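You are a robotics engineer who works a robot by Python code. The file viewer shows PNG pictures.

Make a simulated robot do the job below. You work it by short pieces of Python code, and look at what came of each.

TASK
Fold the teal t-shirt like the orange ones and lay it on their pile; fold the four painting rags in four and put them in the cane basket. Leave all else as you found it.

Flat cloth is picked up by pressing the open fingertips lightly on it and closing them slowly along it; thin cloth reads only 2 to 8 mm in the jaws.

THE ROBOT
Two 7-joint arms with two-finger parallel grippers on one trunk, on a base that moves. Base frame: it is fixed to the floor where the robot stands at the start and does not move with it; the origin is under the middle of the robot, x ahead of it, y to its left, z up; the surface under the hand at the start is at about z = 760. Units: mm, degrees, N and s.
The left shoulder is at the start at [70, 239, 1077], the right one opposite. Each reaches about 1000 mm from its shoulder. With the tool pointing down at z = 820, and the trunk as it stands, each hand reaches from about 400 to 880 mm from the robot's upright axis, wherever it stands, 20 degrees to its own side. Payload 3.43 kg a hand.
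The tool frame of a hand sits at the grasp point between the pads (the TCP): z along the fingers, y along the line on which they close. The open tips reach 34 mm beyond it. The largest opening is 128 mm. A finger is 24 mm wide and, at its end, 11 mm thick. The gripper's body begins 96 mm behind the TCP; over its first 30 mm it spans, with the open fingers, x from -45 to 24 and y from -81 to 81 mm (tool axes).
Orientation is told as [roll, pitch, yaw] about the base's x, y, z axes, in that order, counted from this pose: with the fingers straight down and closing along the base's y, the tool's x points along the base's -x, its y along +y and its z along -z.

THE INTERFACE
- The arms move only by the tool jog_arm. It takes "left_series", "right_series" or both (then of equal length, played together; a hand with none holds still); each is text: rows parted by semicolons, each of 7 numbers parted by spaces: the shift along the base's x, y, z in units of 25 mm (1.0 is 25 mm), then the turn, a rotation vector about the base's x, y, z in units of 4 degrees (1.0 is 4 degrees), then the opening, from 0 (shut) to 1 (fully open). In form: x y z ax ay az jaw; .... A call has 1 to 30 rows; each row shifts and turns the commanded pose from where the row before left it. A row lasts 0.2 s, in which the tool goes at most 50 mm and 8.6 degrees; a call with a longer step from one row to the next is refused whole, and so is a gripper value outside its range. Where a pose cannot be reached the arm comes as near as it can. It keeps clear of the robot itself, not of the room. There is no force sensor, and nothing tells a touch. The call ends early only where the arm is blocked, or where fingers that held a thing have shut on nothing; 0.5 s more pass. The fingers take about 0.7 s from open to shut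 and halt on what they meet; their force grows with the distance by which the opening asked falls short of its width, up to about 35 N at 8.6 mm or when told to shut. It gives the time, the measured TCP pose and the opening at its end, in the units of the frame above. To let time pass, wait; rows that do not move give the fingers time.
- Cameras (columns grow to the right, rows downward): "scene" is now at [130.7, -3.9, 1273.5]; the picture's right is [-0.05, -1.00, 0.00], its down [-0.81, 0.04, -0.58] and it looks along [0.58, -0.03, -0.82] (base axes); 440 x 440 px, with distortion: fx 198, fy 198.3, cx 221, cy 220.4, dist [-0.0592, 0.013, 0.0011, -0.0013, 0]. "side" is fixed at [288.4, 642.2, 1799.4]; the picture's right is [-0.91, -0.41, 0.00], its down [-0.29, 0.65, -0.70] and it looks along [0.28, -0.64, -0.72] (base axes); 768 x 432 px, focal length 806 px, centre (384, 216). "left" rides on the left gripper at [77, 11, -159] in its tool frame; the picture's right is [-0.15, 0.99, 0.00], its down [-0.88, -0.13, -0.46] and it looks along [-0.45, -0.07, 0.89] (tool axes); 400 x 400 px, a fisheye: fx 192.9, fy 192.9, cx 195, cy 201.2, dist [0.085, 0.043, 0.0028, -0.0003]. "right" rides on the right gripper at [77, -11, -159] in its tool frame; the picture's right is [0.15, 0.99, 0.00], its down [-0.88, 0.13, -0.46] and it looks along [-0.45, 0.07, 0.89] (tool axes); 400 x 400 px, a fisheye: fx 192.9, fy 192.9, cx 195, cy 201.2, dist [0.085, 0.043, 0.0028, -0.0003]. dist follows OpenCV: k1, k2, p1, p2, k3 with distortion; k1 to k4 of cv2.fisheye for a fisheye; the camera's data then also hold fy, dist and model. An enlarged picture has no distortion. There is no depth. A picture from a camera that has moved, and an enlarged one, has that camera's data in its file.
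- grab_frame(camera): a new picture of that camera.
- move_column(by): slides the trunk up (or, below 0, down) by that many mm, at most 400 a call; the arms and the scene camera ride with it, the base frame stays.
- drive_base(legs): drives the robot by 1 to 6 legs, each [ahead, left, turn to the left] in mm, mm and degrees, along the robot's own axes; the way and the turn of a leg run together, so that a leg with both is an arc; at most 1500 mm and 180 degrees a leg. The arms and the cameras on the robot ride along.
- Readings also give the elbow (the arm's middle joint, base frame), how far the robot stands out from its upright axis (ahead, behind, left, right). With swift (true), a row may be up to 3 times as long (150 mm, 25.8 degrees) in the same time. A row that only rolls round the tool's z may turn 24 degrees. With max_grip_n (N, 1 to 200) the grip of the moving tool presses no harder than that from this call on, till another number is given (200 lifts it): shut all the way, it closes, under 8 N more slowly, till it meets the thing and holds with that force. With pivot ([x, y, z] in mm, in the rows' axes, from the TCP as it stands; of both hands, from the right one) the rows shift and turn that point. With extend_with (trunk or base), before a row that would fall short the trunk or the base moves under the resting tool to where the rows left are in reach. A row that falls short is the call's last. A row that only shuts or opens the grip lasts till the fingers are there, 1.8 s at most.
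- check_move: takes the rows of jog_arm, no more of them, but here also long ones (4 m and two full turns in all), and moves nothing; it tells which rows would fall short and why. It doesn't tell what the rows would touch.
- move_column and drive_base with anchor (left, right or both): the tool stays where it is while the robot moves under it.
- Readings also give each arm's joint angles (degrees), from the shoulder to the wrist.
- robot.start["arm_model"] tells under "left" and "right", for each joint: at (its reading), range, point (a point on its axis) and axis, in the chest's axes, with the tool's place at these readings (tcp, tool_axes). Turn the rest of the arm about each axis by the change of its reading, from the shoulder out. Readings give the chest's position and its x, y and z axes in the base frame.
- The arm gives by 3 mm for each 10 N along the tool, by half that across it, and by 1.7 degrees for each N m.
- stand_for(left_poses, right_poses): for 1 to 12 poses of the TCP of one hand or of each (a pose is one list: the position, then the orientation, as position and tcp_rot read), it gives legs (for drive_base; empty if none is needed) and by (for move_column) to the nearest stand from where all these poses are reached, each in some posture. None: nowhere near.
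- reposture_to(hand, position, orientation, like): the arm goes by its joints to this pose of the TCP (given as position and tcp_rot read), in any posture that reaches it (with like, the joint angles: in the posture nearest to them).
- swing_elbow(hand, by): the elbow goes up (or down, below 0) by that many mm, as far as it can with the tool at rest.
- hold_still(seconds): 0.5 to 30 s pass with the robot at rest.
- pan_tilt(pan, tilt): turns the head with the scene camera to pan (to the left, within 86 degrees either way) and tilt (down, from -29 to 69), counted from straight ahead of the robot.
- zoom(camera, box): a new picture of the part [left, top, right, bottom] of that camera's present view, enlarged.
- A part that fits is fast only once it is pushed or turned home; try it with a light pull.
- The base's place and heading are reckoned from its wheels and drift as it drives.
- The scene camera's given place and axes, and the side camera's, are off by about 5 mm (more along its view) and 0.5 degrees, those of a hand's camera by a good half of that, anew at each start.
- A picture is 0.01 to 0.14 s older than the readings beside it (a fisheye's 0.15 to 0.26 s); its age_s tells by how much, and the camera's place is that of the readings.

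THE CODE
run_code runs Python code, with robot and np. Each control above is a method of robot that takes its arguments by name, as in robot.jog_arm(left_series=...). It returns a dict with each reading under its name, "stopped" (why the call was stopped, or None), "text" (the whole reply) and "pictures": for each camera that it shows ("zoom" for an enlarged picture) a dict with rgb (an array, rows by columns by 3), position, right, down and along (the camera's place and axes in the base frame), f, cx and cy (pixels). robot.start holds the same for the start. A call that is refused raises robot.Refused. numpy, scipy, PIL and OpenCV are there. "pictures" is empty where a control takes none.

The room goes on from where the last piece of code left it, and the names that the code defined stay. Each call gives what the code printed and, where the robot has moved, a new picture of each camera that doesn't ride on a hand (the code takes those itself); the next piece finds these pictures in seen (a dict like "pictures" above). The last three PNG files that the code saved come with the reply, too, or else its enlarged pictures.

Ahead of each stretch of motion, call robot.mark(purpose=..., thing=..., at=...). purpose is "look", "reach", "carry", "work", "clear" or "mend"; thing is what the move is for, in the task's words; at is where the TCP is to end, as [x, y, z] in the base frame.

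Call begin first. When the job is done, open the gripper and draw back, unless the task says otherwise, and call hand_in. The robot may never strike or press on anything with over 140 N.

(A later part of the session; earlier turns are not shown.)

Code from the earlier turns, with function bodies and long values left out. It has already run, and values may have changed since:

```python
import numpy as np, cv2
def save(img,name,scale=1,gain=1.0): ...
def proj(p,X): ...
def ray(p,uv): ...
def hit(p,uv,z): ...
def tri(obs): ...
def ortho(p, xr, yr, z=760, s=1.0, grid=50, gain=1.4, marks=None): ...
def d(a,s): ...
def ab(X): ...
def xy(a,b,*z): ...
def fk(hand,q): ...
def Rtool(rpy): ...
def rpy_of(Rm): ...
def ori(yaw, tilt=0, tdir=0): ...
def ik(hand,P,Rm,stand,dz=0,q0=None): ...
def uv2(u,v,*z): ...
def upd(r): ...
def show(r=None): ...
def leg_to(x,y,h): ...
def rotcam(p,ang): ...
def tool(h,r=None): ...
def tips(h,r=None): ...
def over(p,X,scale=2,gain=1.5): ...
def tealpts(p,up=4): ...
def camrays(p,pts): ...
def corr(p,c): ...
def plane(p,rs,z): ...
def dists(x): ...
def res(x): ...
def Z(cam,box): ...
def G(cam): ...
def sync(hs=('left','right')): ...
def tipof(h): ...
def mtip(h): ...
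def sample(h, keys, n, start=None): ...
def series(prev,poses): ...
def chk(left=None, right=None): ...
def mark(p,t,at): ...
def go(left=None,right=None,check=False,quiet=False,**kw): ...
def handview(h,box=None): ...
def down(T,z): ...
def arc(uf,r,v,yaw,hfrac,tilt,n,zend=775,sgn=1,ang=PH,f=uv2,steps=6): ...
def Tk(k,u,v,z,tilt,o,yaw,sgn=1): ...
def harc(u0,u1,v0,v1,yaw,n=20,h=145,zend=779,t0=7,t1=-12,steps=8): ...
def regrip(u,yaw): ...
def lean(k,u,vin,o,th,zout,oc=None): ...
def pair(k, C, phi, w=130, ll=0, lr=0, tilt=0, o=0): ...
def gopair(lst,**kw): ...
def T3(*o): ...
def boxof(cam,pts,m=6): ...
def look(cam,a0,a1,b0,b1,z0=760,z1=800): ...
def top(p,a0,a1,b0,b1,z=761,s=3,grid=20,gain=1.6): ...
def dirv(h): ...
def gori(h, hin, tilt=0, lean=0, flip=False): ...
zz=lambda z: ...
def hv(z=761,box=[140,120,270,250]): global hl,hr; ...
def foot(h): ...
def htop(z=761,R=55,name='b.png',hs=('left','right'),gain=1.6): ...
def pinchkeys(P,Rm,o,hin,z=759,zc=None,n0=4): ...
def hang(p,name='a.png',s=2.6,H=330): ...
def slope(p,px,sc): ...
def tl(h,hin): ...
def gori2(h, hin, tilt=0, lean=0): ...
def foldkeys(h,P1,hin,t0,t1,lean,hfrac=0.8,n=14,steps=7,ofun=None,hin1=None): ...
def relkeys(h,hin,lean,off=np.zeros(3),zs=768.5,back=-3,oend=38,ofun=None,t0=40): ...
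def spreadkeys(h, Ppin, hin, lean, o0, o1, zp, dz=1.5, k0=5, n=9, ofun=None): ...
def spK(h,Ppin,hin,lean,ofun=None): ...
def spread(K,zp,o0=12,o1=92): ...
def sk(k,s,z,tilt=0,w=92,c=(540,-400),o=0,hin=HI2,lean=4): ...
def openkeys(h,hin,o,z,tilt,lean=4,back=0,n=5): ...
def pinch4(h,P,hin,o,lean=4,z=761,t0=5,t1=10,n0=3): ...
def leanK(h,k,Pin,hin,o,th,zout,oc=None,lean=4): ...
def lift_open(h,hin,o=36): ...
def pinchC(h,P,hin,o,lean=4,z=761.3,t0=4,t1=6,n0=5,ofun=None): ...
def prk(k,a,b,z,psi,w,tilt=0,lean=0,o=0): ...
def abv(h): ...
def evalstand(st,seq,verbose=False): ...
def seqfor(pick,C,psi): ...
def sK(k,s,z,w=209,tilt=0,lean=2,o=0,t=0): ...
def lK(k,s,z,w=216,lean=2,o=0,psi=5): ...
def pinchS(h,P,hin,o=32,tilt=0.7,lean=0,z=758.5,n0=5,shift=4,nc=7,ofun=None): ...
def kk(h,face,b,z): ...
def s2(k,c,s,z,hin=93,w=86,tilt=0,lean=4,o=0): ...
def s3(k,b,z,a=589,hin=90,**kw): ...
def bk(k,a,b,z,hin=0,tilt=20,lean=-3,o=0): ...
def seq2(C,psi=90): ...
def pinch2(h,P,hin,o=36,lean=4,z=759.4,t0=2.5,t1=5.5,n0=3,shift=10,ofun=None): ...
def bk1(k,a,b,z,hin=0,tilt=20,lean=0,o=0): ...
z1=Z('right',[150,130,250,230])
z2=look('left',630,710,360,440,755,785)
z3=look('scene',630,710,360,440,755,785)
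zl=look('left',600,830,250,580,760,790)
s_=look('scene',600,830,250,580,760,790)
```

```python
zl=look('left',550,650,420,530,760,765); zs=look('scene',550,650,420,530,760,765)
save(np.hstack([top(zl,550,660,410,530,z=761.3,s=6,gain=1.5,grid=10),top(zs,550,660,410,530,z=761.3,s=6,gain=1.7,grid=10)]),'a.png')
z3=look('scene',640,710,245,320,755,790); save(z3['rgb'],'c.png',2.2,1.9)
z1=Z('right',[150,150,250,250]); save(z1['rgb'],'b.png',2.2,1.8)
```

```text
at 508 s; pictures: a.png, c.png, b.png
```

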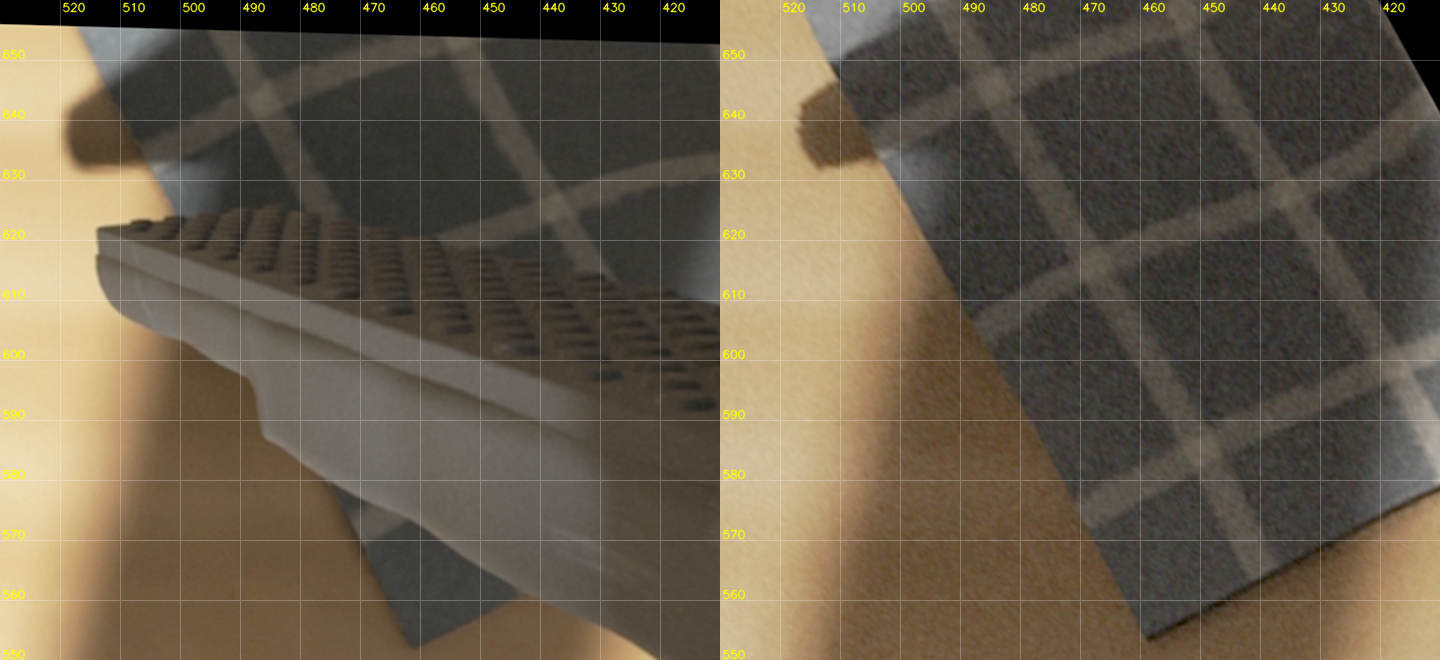

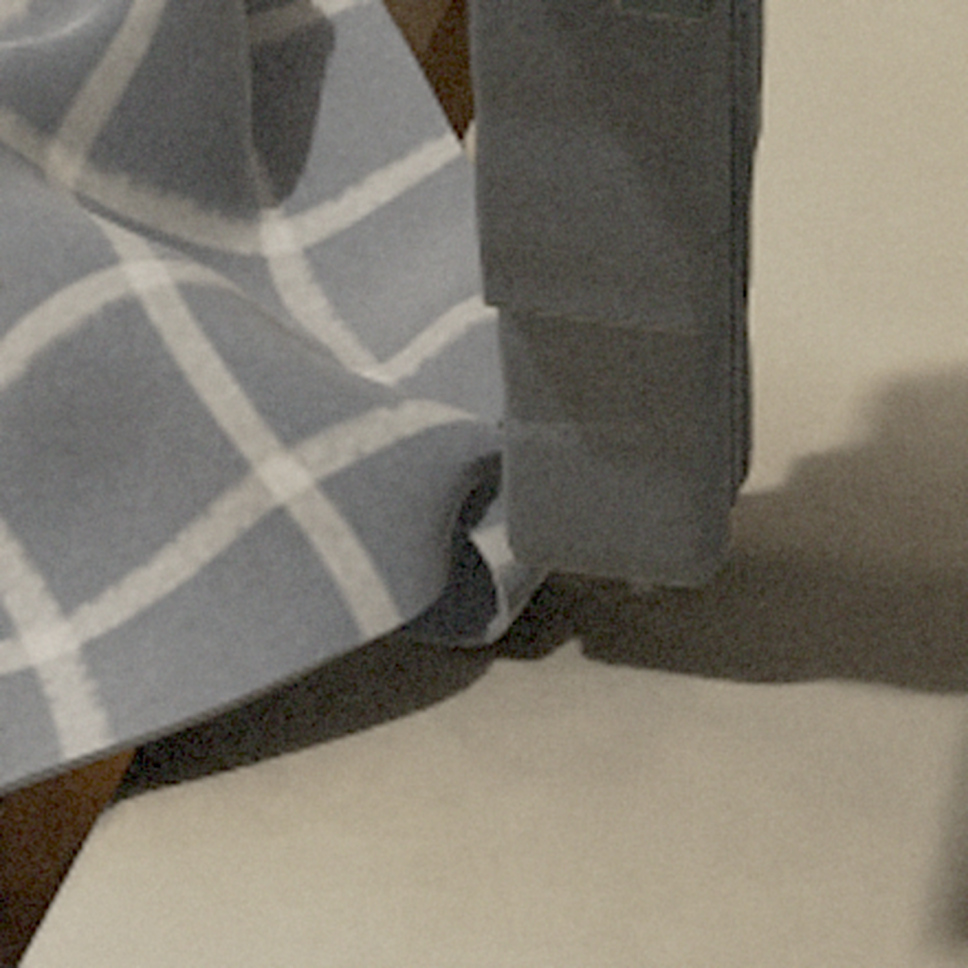

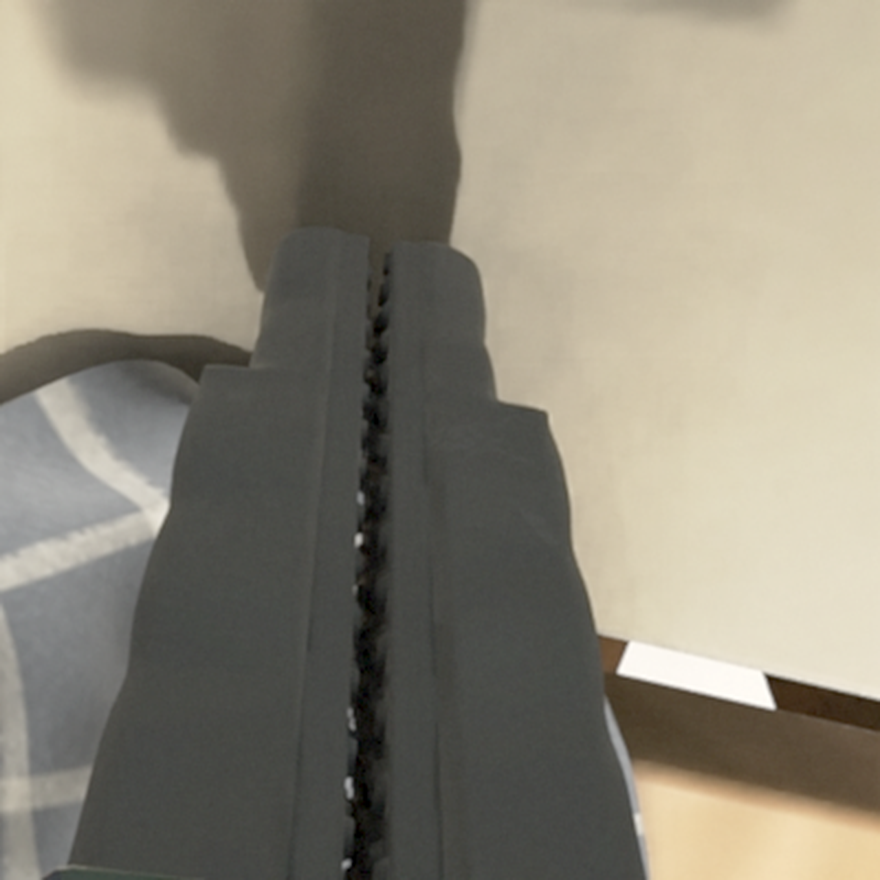

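```python
mark('reach','grey painting rag',xy(582,460,759))
r=go(left=[(4,xy(606,482,802),gori2('left',20,0.4),32),(8,xy(579.4,458.6,780),gori2('left',27.5,0.4),32)])
print(tl('left',27.5))
hv(762,box=[130,100,280,250]); htop(761.5,R=45,hs=('left',),gain=1.7)
```

```text
left tip(ab) [579.8 458.8 779.8] err [ 0.3  0.3 -0.2] rot err 0.3 open 32.9 elb [ 290.  615. 1146.]
tilt 0.6 lean -0.0
at 510 s; pictures: scene, side, a.png, b.png
```

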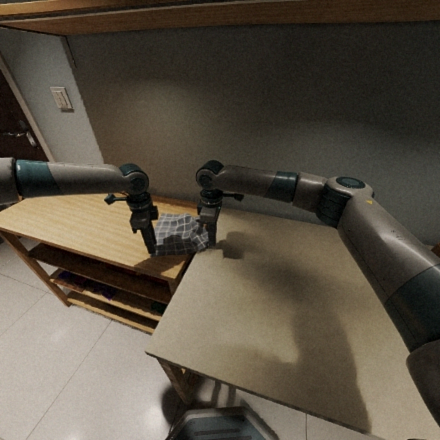

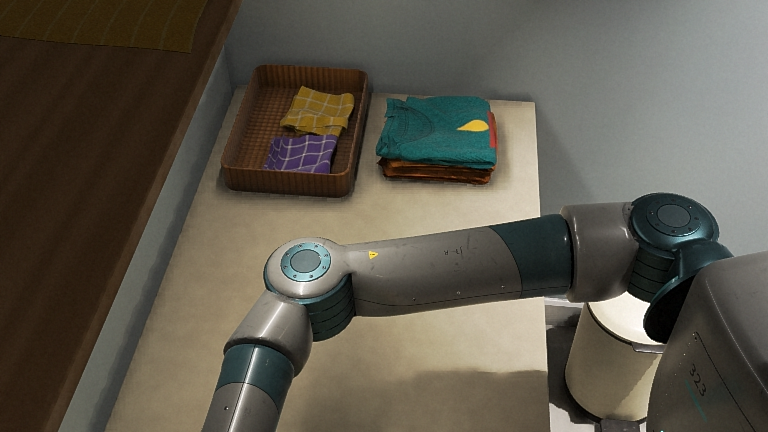

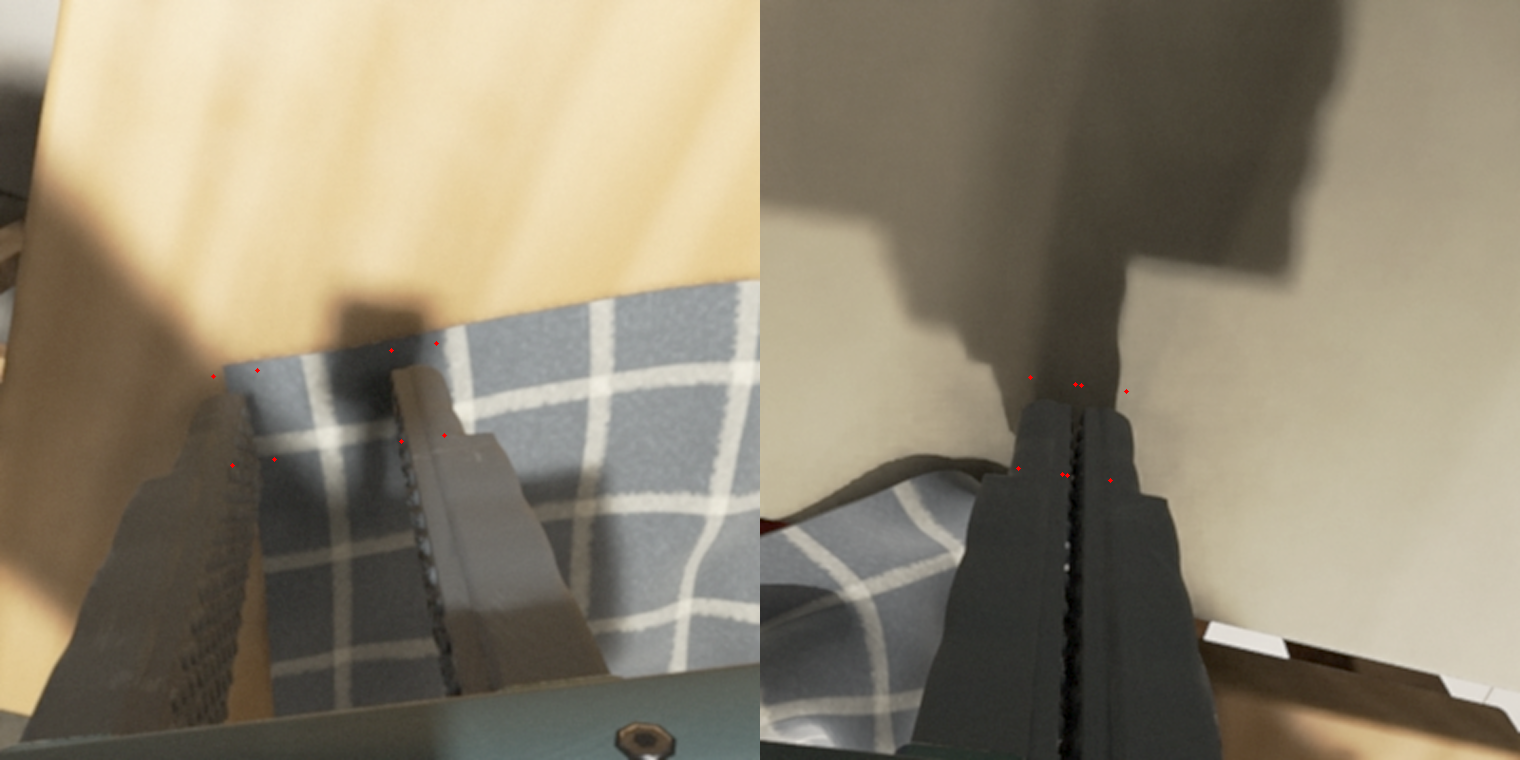

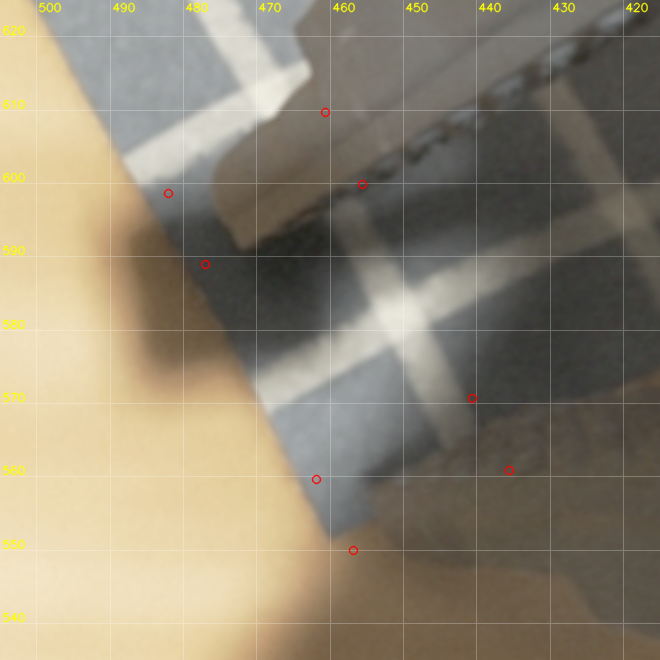

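```python
P=xy(579.4,458.6)+dirv(27.5)*1+dirv(117.5)*1
r=go(left=pinchS('left',P,27.5,o=33,tilt=0.3,n0=3,shift=3,z=758.3,ofun=gori2))
print(tl('left',27.5))
hv(762,box=[150,130,250,230])
z3=look('scene',550,620,420,490,755,790); save(z3['rgb'],'c.png',2,1.9)
```

```text
Traceback (most recent call last):
  File "code190", line 2, in <module>
    P=xy(579.4,458.6)+dirv(27.5)*1+dirv(117.5)*1
      ~~~~~~~~~~~~~~~^~~~~~~~~~~~~
ValueError: operands could not be broadcast together with shapes (2,) (3,)
at 510 s; pictures: none, as the robot has not moved
```

```python
P=xy(579.4,458.6,758)+dirv(27.5)*1+dirv(117.5)*1
r=go(left=pinchS('left',P,27.5,o=33,tilt=0.3,n0=3,shift=3,z=758.3,ofun=gori2))
print(tl('left',27.5))
hv(762,box=[150,130,250,230])
z3=look('scene',550,620,420,490,755,790); save(z3['rgb'],'c.png',2,1.9)
```

```text
left tip(ab) [582.3 461.4 761.6] err [-0.2 -0.   3.3] rot err 0.1 open 2.4 elb [ 293.  614. 1133.]
tilt 0.3 lean -0.1
at 514 s; pictures: scene, side, a.png, c.png
```

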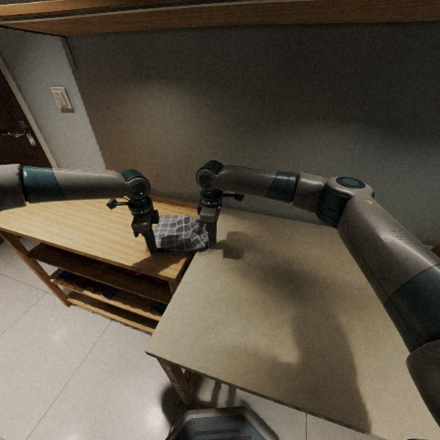

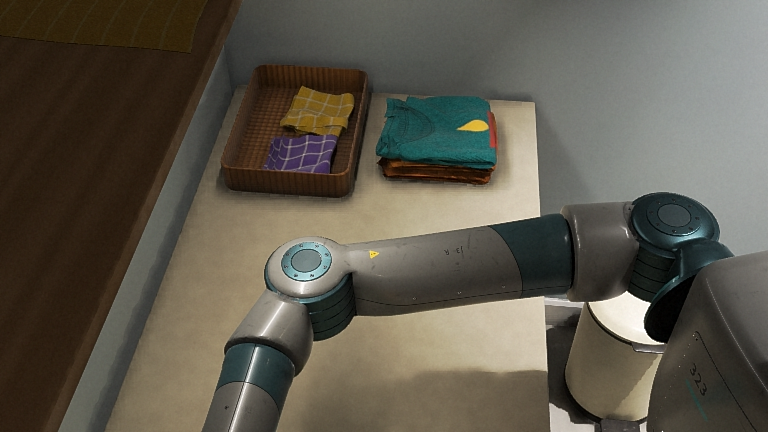

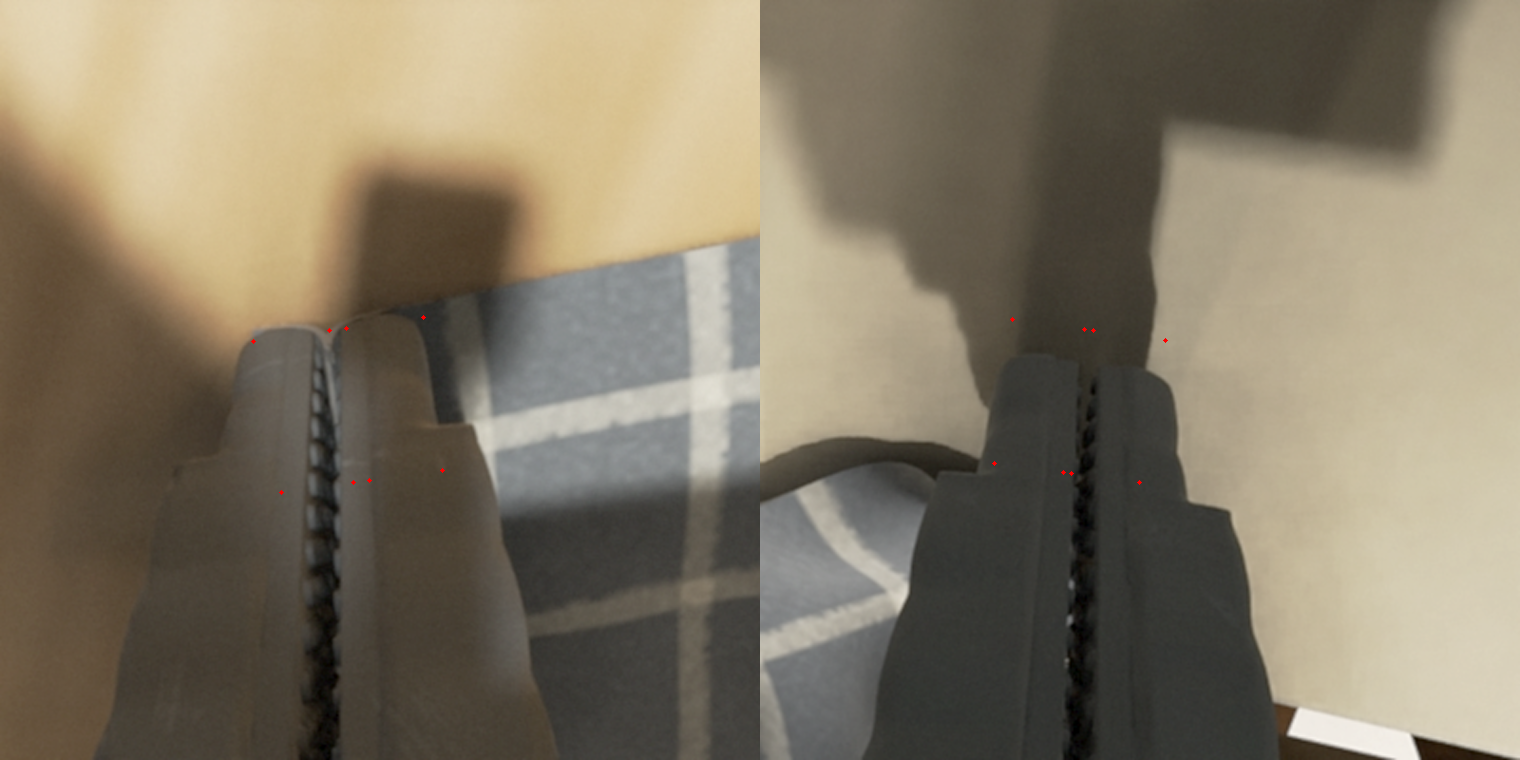

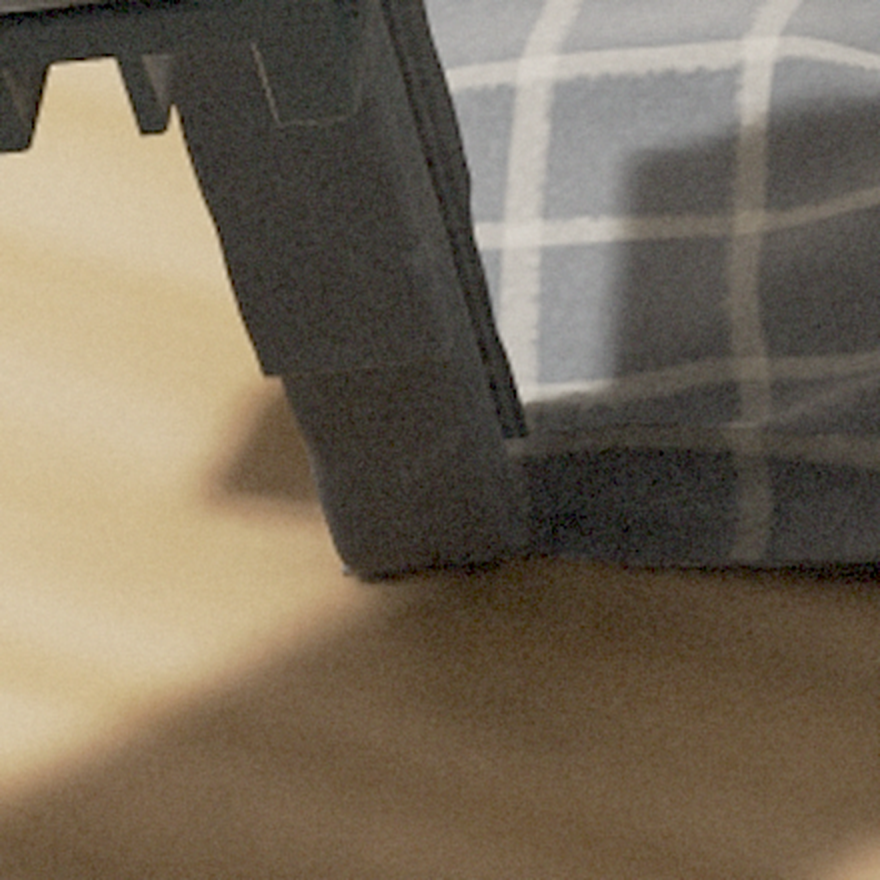

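```python
mark('carry','grey painting rag',xy(504,202,1008))
gopair([prk(4,632,367,825,114,215),prk(9,642,366,925,112,219),prk(13,615,330,1000,110,222),prk(20,504,202,1008,108.5,224)])
hv(900,box=[120,110,290,280])
s_=look('scene',430,580,70,330,760,1020); save(s_['rgb'],'c.png',2,1.6)
```

```text
left tip(ab) [ 468.2  307.8 1007.9] err [-0.1 -0.5 -0.1] rot err 0.1 open 2.4 elb [ 257.  573. 1292.]
right tip(ab) [ 539.5   94.5 1007.5] err [ 0.4 -1.3 -0.5] rot err 0.3 open 1.4 elb [ 609. -229. 1208.]
at 520 s; pictures: scene, side, a.png, c.png
```

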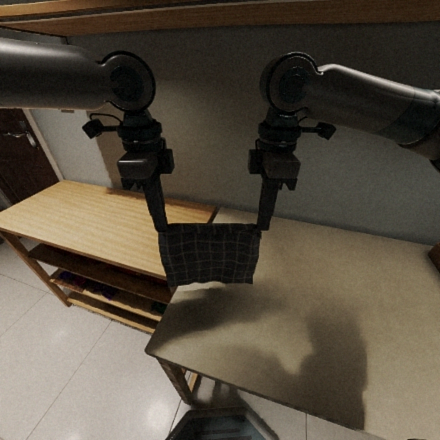

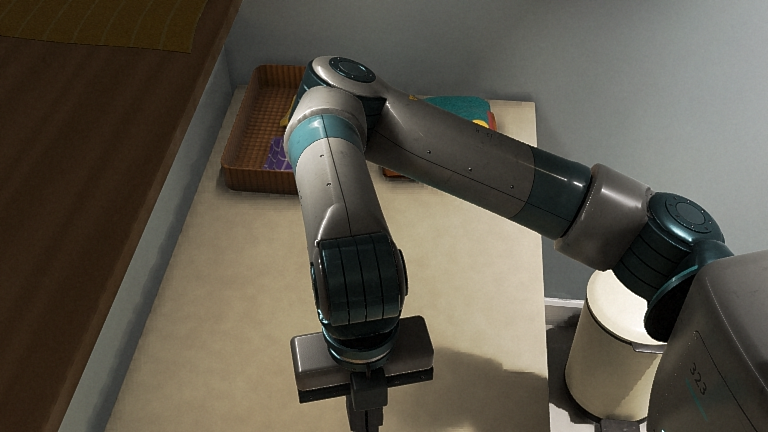

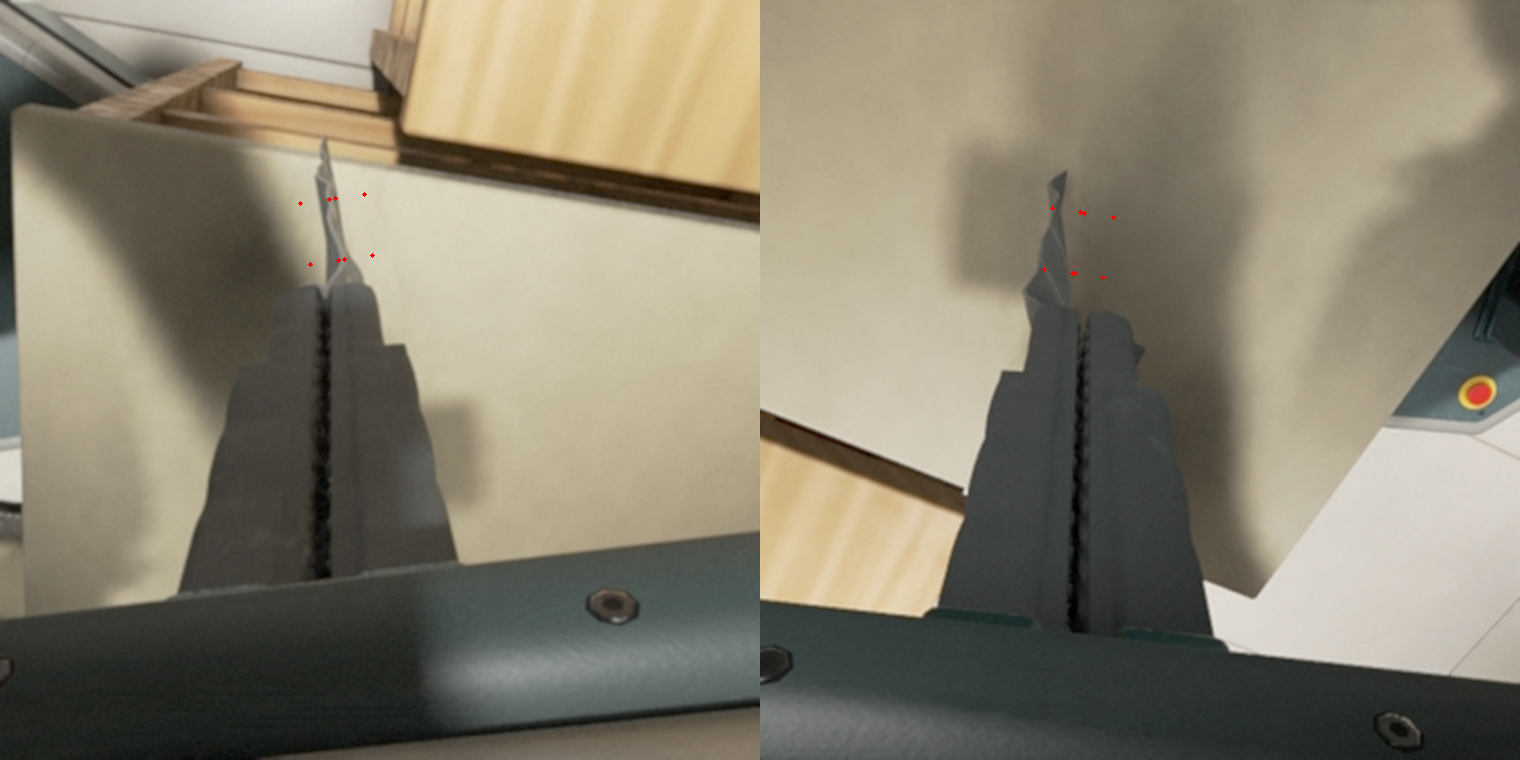

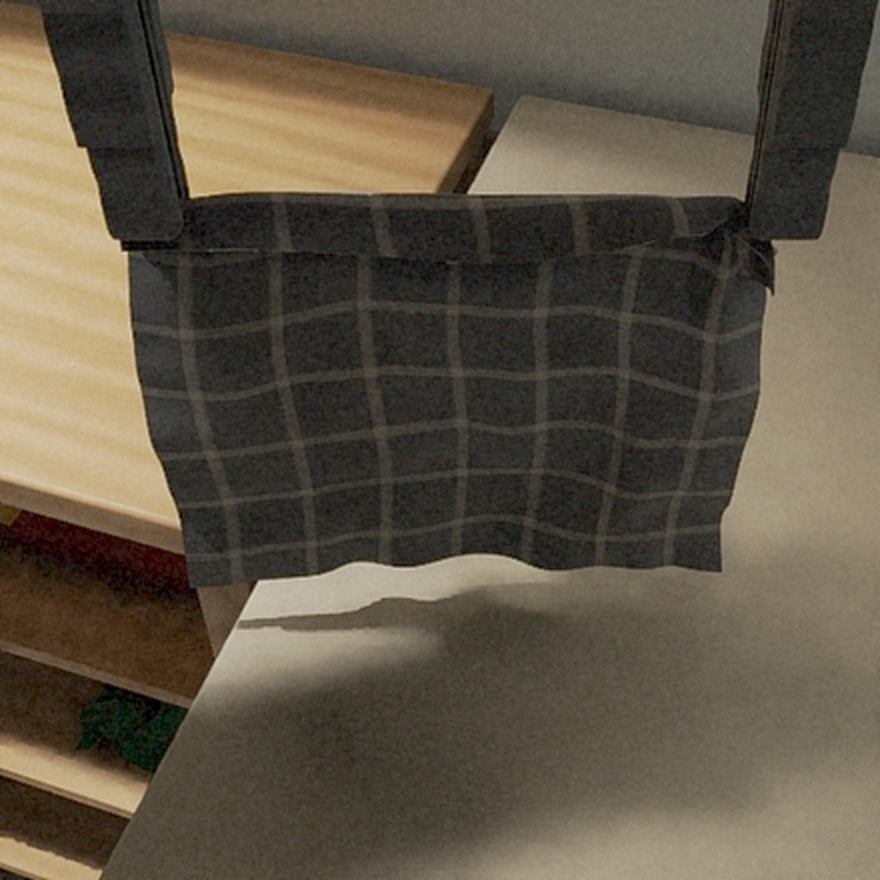

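```python
mark('carry','grey painting rag',xy(550,-65,1008))
r=upd(robot.drive_base(legs=[leg_to(*xy(68,-90)[:2],21)])); sync(); show()
print(ab(mtip('left')),ab(mtip('right')))
s_=look('scene',520,590,-220,90,760,1020); hang(s_,'c.png')
z3=look('scene',520,580,-215,-140,960,1020); save(z3['rgb'],'b.png',2,2.3)
hv(900,box=[130,110,270,250])
```

```text
left [512.6, 210.2, 1042.1] [-0.1, 0.0, -71.9] open 2.3 q [125.3, 31.2, -101.7, 113.8, 120.2, -85.1, -14.4] elb(ab) [ 438.  357. 1292.]
right [582.3, -4.1, 1041.0] [-0.1, -0.1, 108.0] open 1.4 q [109.5, 32.6, -80.6, 116.1, 113.5, -99.9, -0.3] elb(ab) [ 513. -516. 1208.]
base [93.0, -64.5, 20.7] t 522.6 chest [99.1, -63.4, 1076.2]
[ 552.6   38.6 1008.1] [ 551.6 -186.7 1007. ]
w 225.29052724679
at 525 s; pictures: scene, side, c.png, b.png, a.png
```

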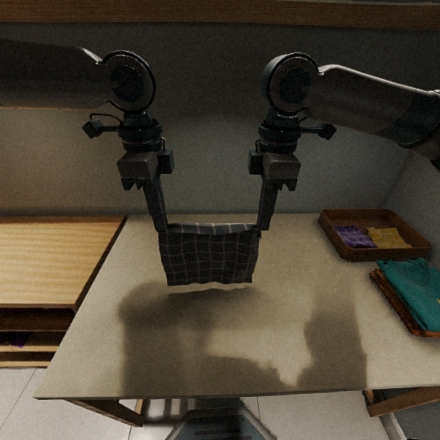

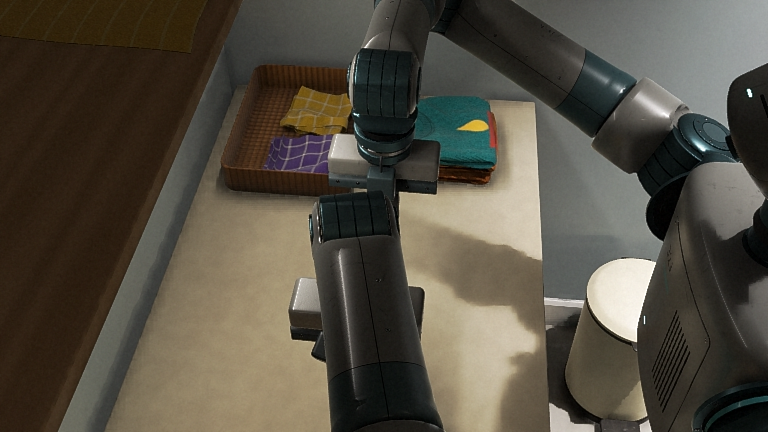

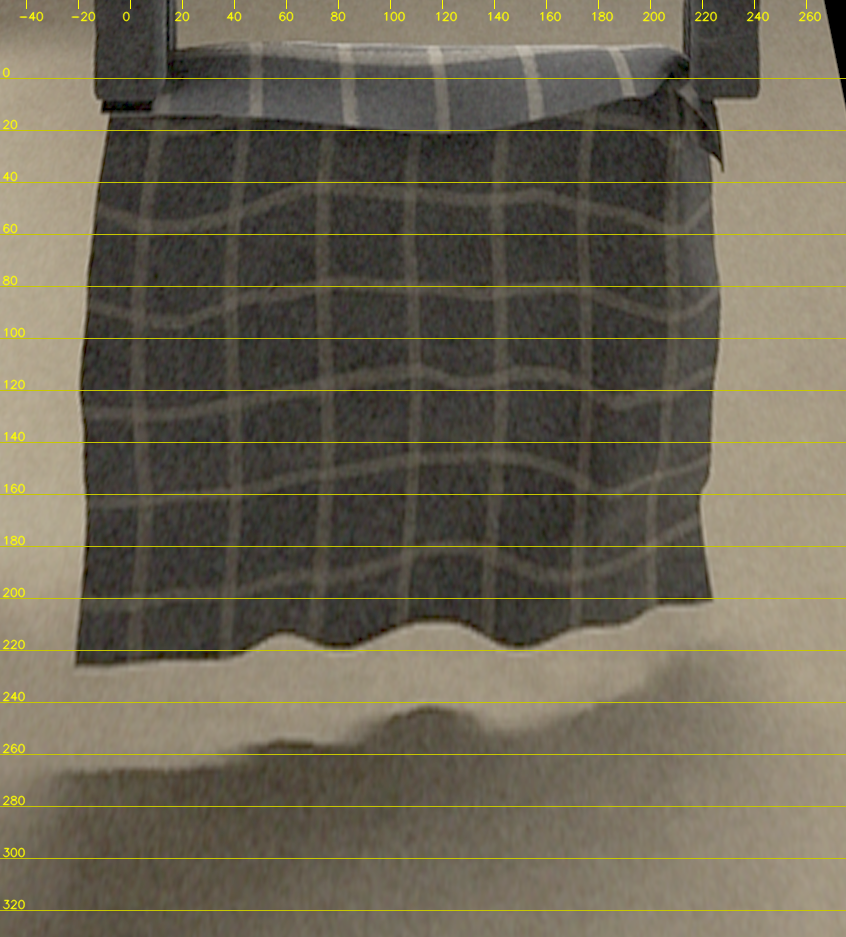

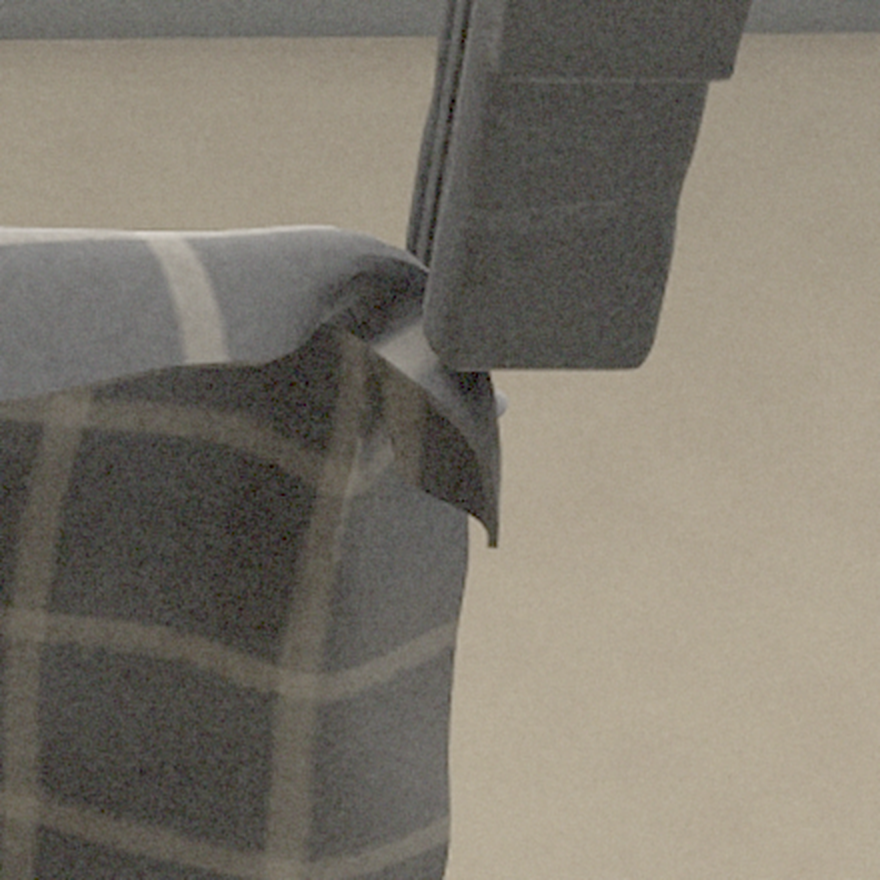

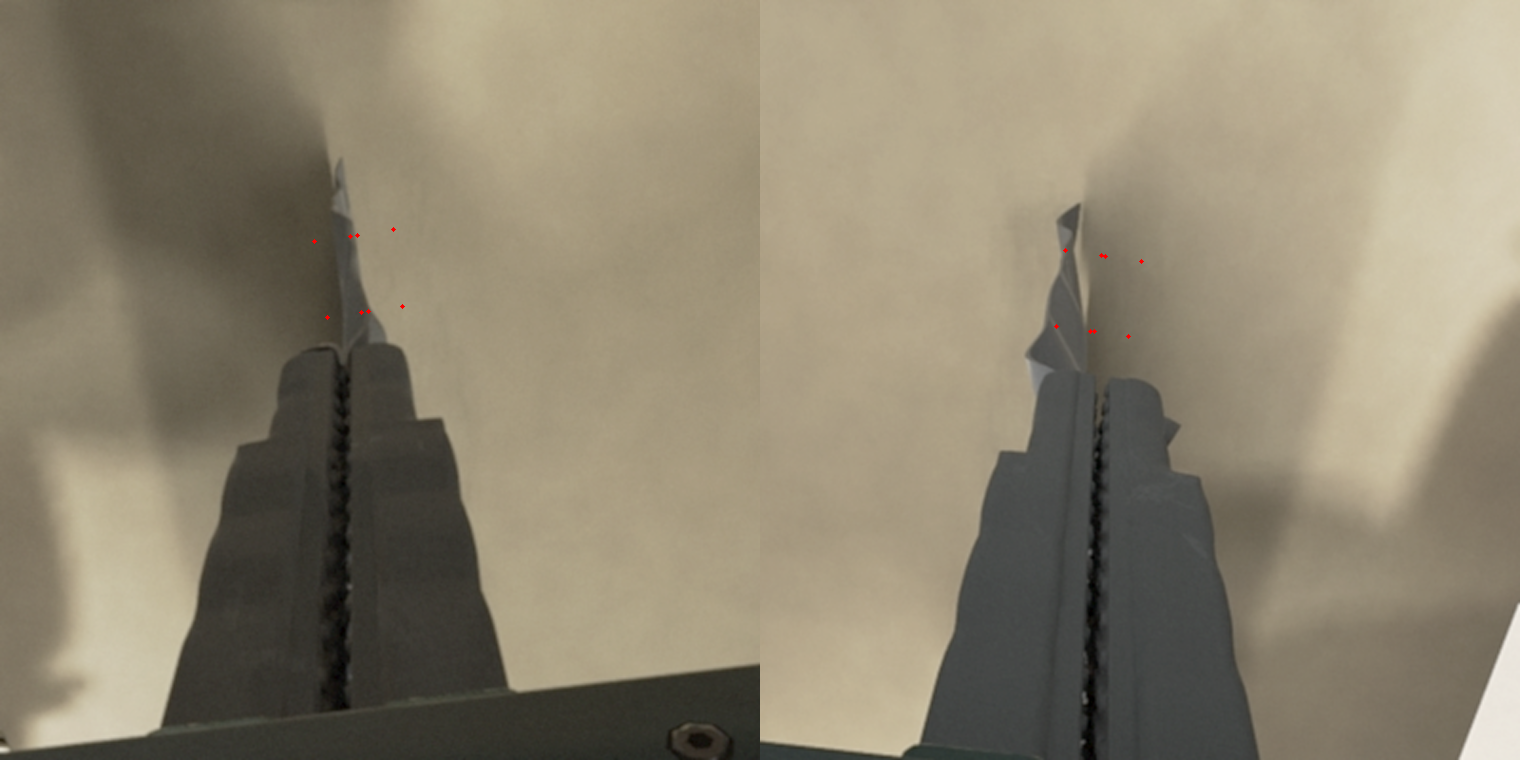

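```python
mark('work','grey painting rag',xy(714,-74,858))
gopair([prk(3,574,-74,985,90,225),prk(6,611,-74,955,90,225),prk(10,662,-74,908,90,225),prk(14,714,-74,858,90,225)])
hl=look('left',560,740,-20,100,760,770); hr=look('right',560,740,-250,-130,760,770)
save(np.hstack([top(hl,550,750,-30,110,z=762,s=3.5,grid=10,gain=1.8),top(hr,550,750,-250,-110,z=762,s=3.5,grid=10,gain=1.8)]),'a.png')
s_=look('scene',560,740,-230,80,760,860); save(s_['rgb'],'b.png',scale=2,gain=1.9)
save(top(s_,550,750,-230,80,z=762,s=3.2,grid=10,gain=1.9),'c.png')
```

```text
left tip(ab) [714.   37.9 857.7] err [ 0.2 -0.6 -0.3] rot err 0.2 open 2.3 elb [ 514.  308. 1189.]
right tip(ab) [ 713.4 -186.9  857.2] err [-0.5 -0.6 -0.8] rot err 0.2 open 1.4 elb [ 549. -485. 1110.]
at 528 s; pictures: scene, side, a.png, b.png, c.png
```

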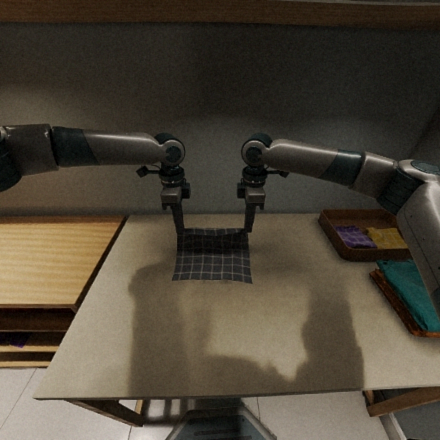

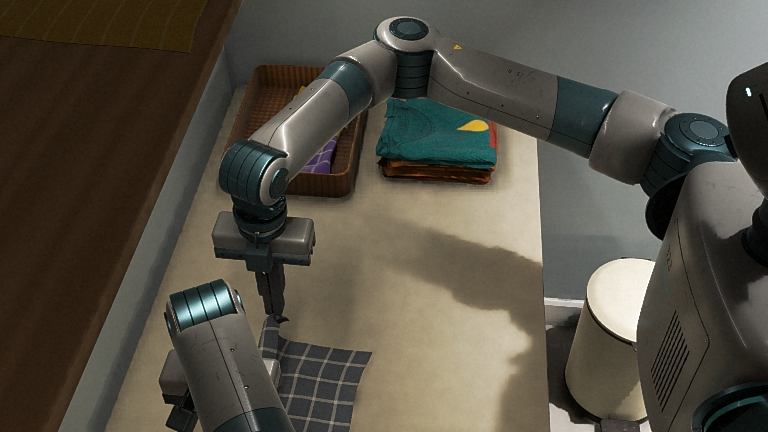

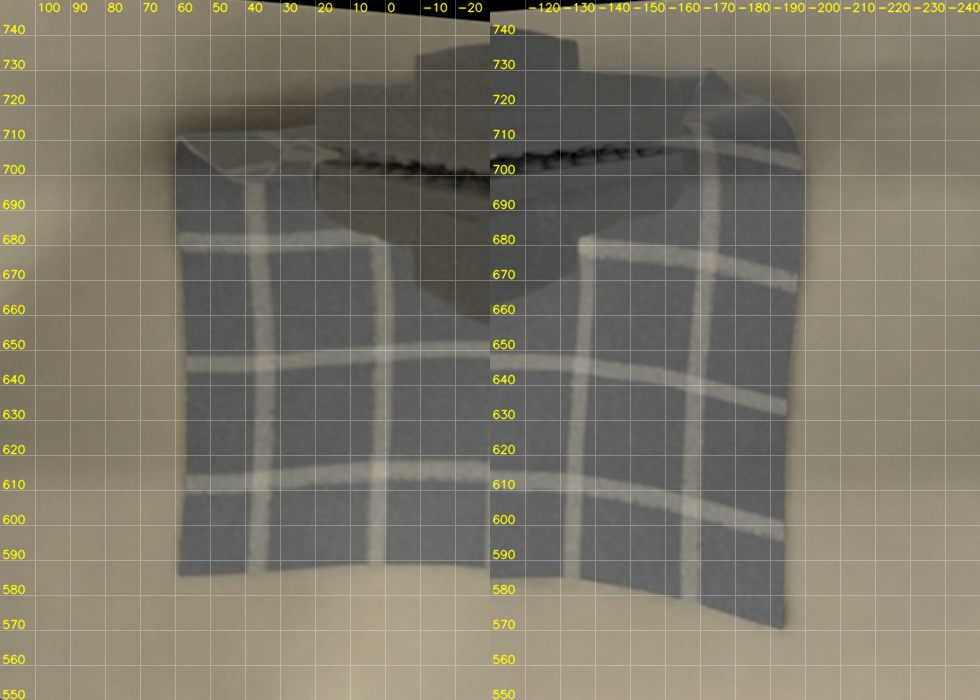

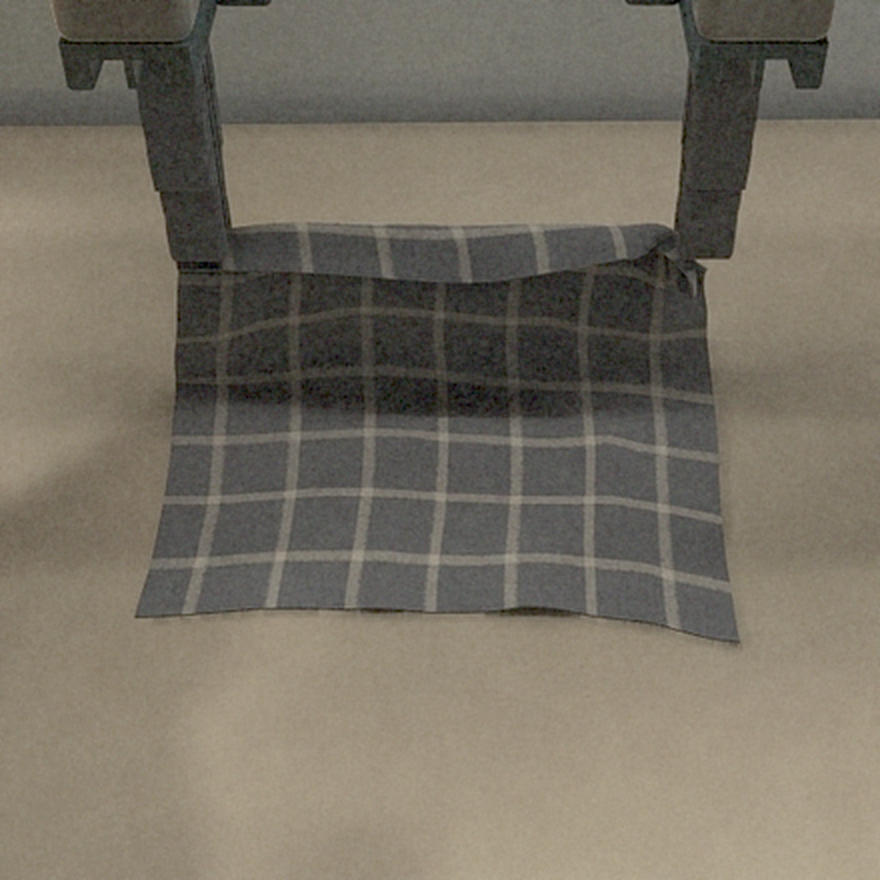

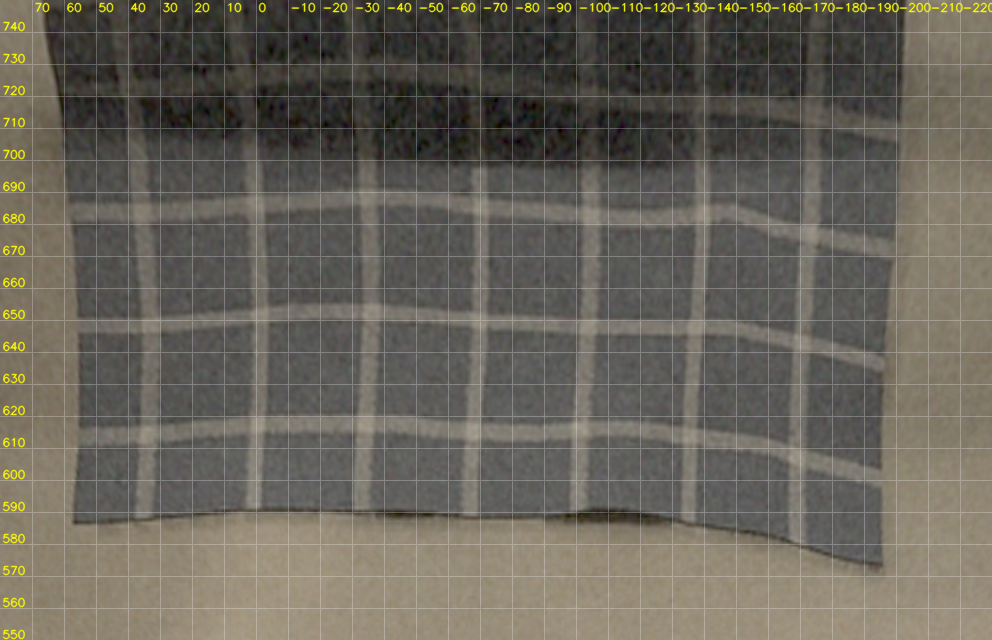

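```python
mark('work','grey painting rag',xy(613,-66,764))
gopair([prk(3,694,-73,842,89.5,225,tilt=10),prk(6,668,-70,812,88,225,tilt=20),prk(9,639,-68,791,86.5,225,tilt=28),prk(12,618,-66,779,85.3,225,tilt=28),prk(15,614,-66,768,85,225,tilt=18),prk(18,614,-66,764,85,225,tilt=0)])
hv(763,box=[130,100,280,250]); htop(763,R=55,gain=1.8)
s_=look('scene',560,730,-215,75,760,790); save(s_['rgb'],'c.png',scale=2.4,gain=1.9)
```

```text
left tip(ab) [623.8  45.3 764.4] err [ 0.2 -0.8  0.4] rot err 0.3 open 2.3 elb [ 506.  343. 1150.]
right tip(ab) [ 603.5 -177.9  764.1] err [-0.7 -0.   0.1] rot err 0.2 open 1.4 elb [ 538. -511. 1058.]
at 533 s; pictures: scene, side, a.png, b.png, c.png
```

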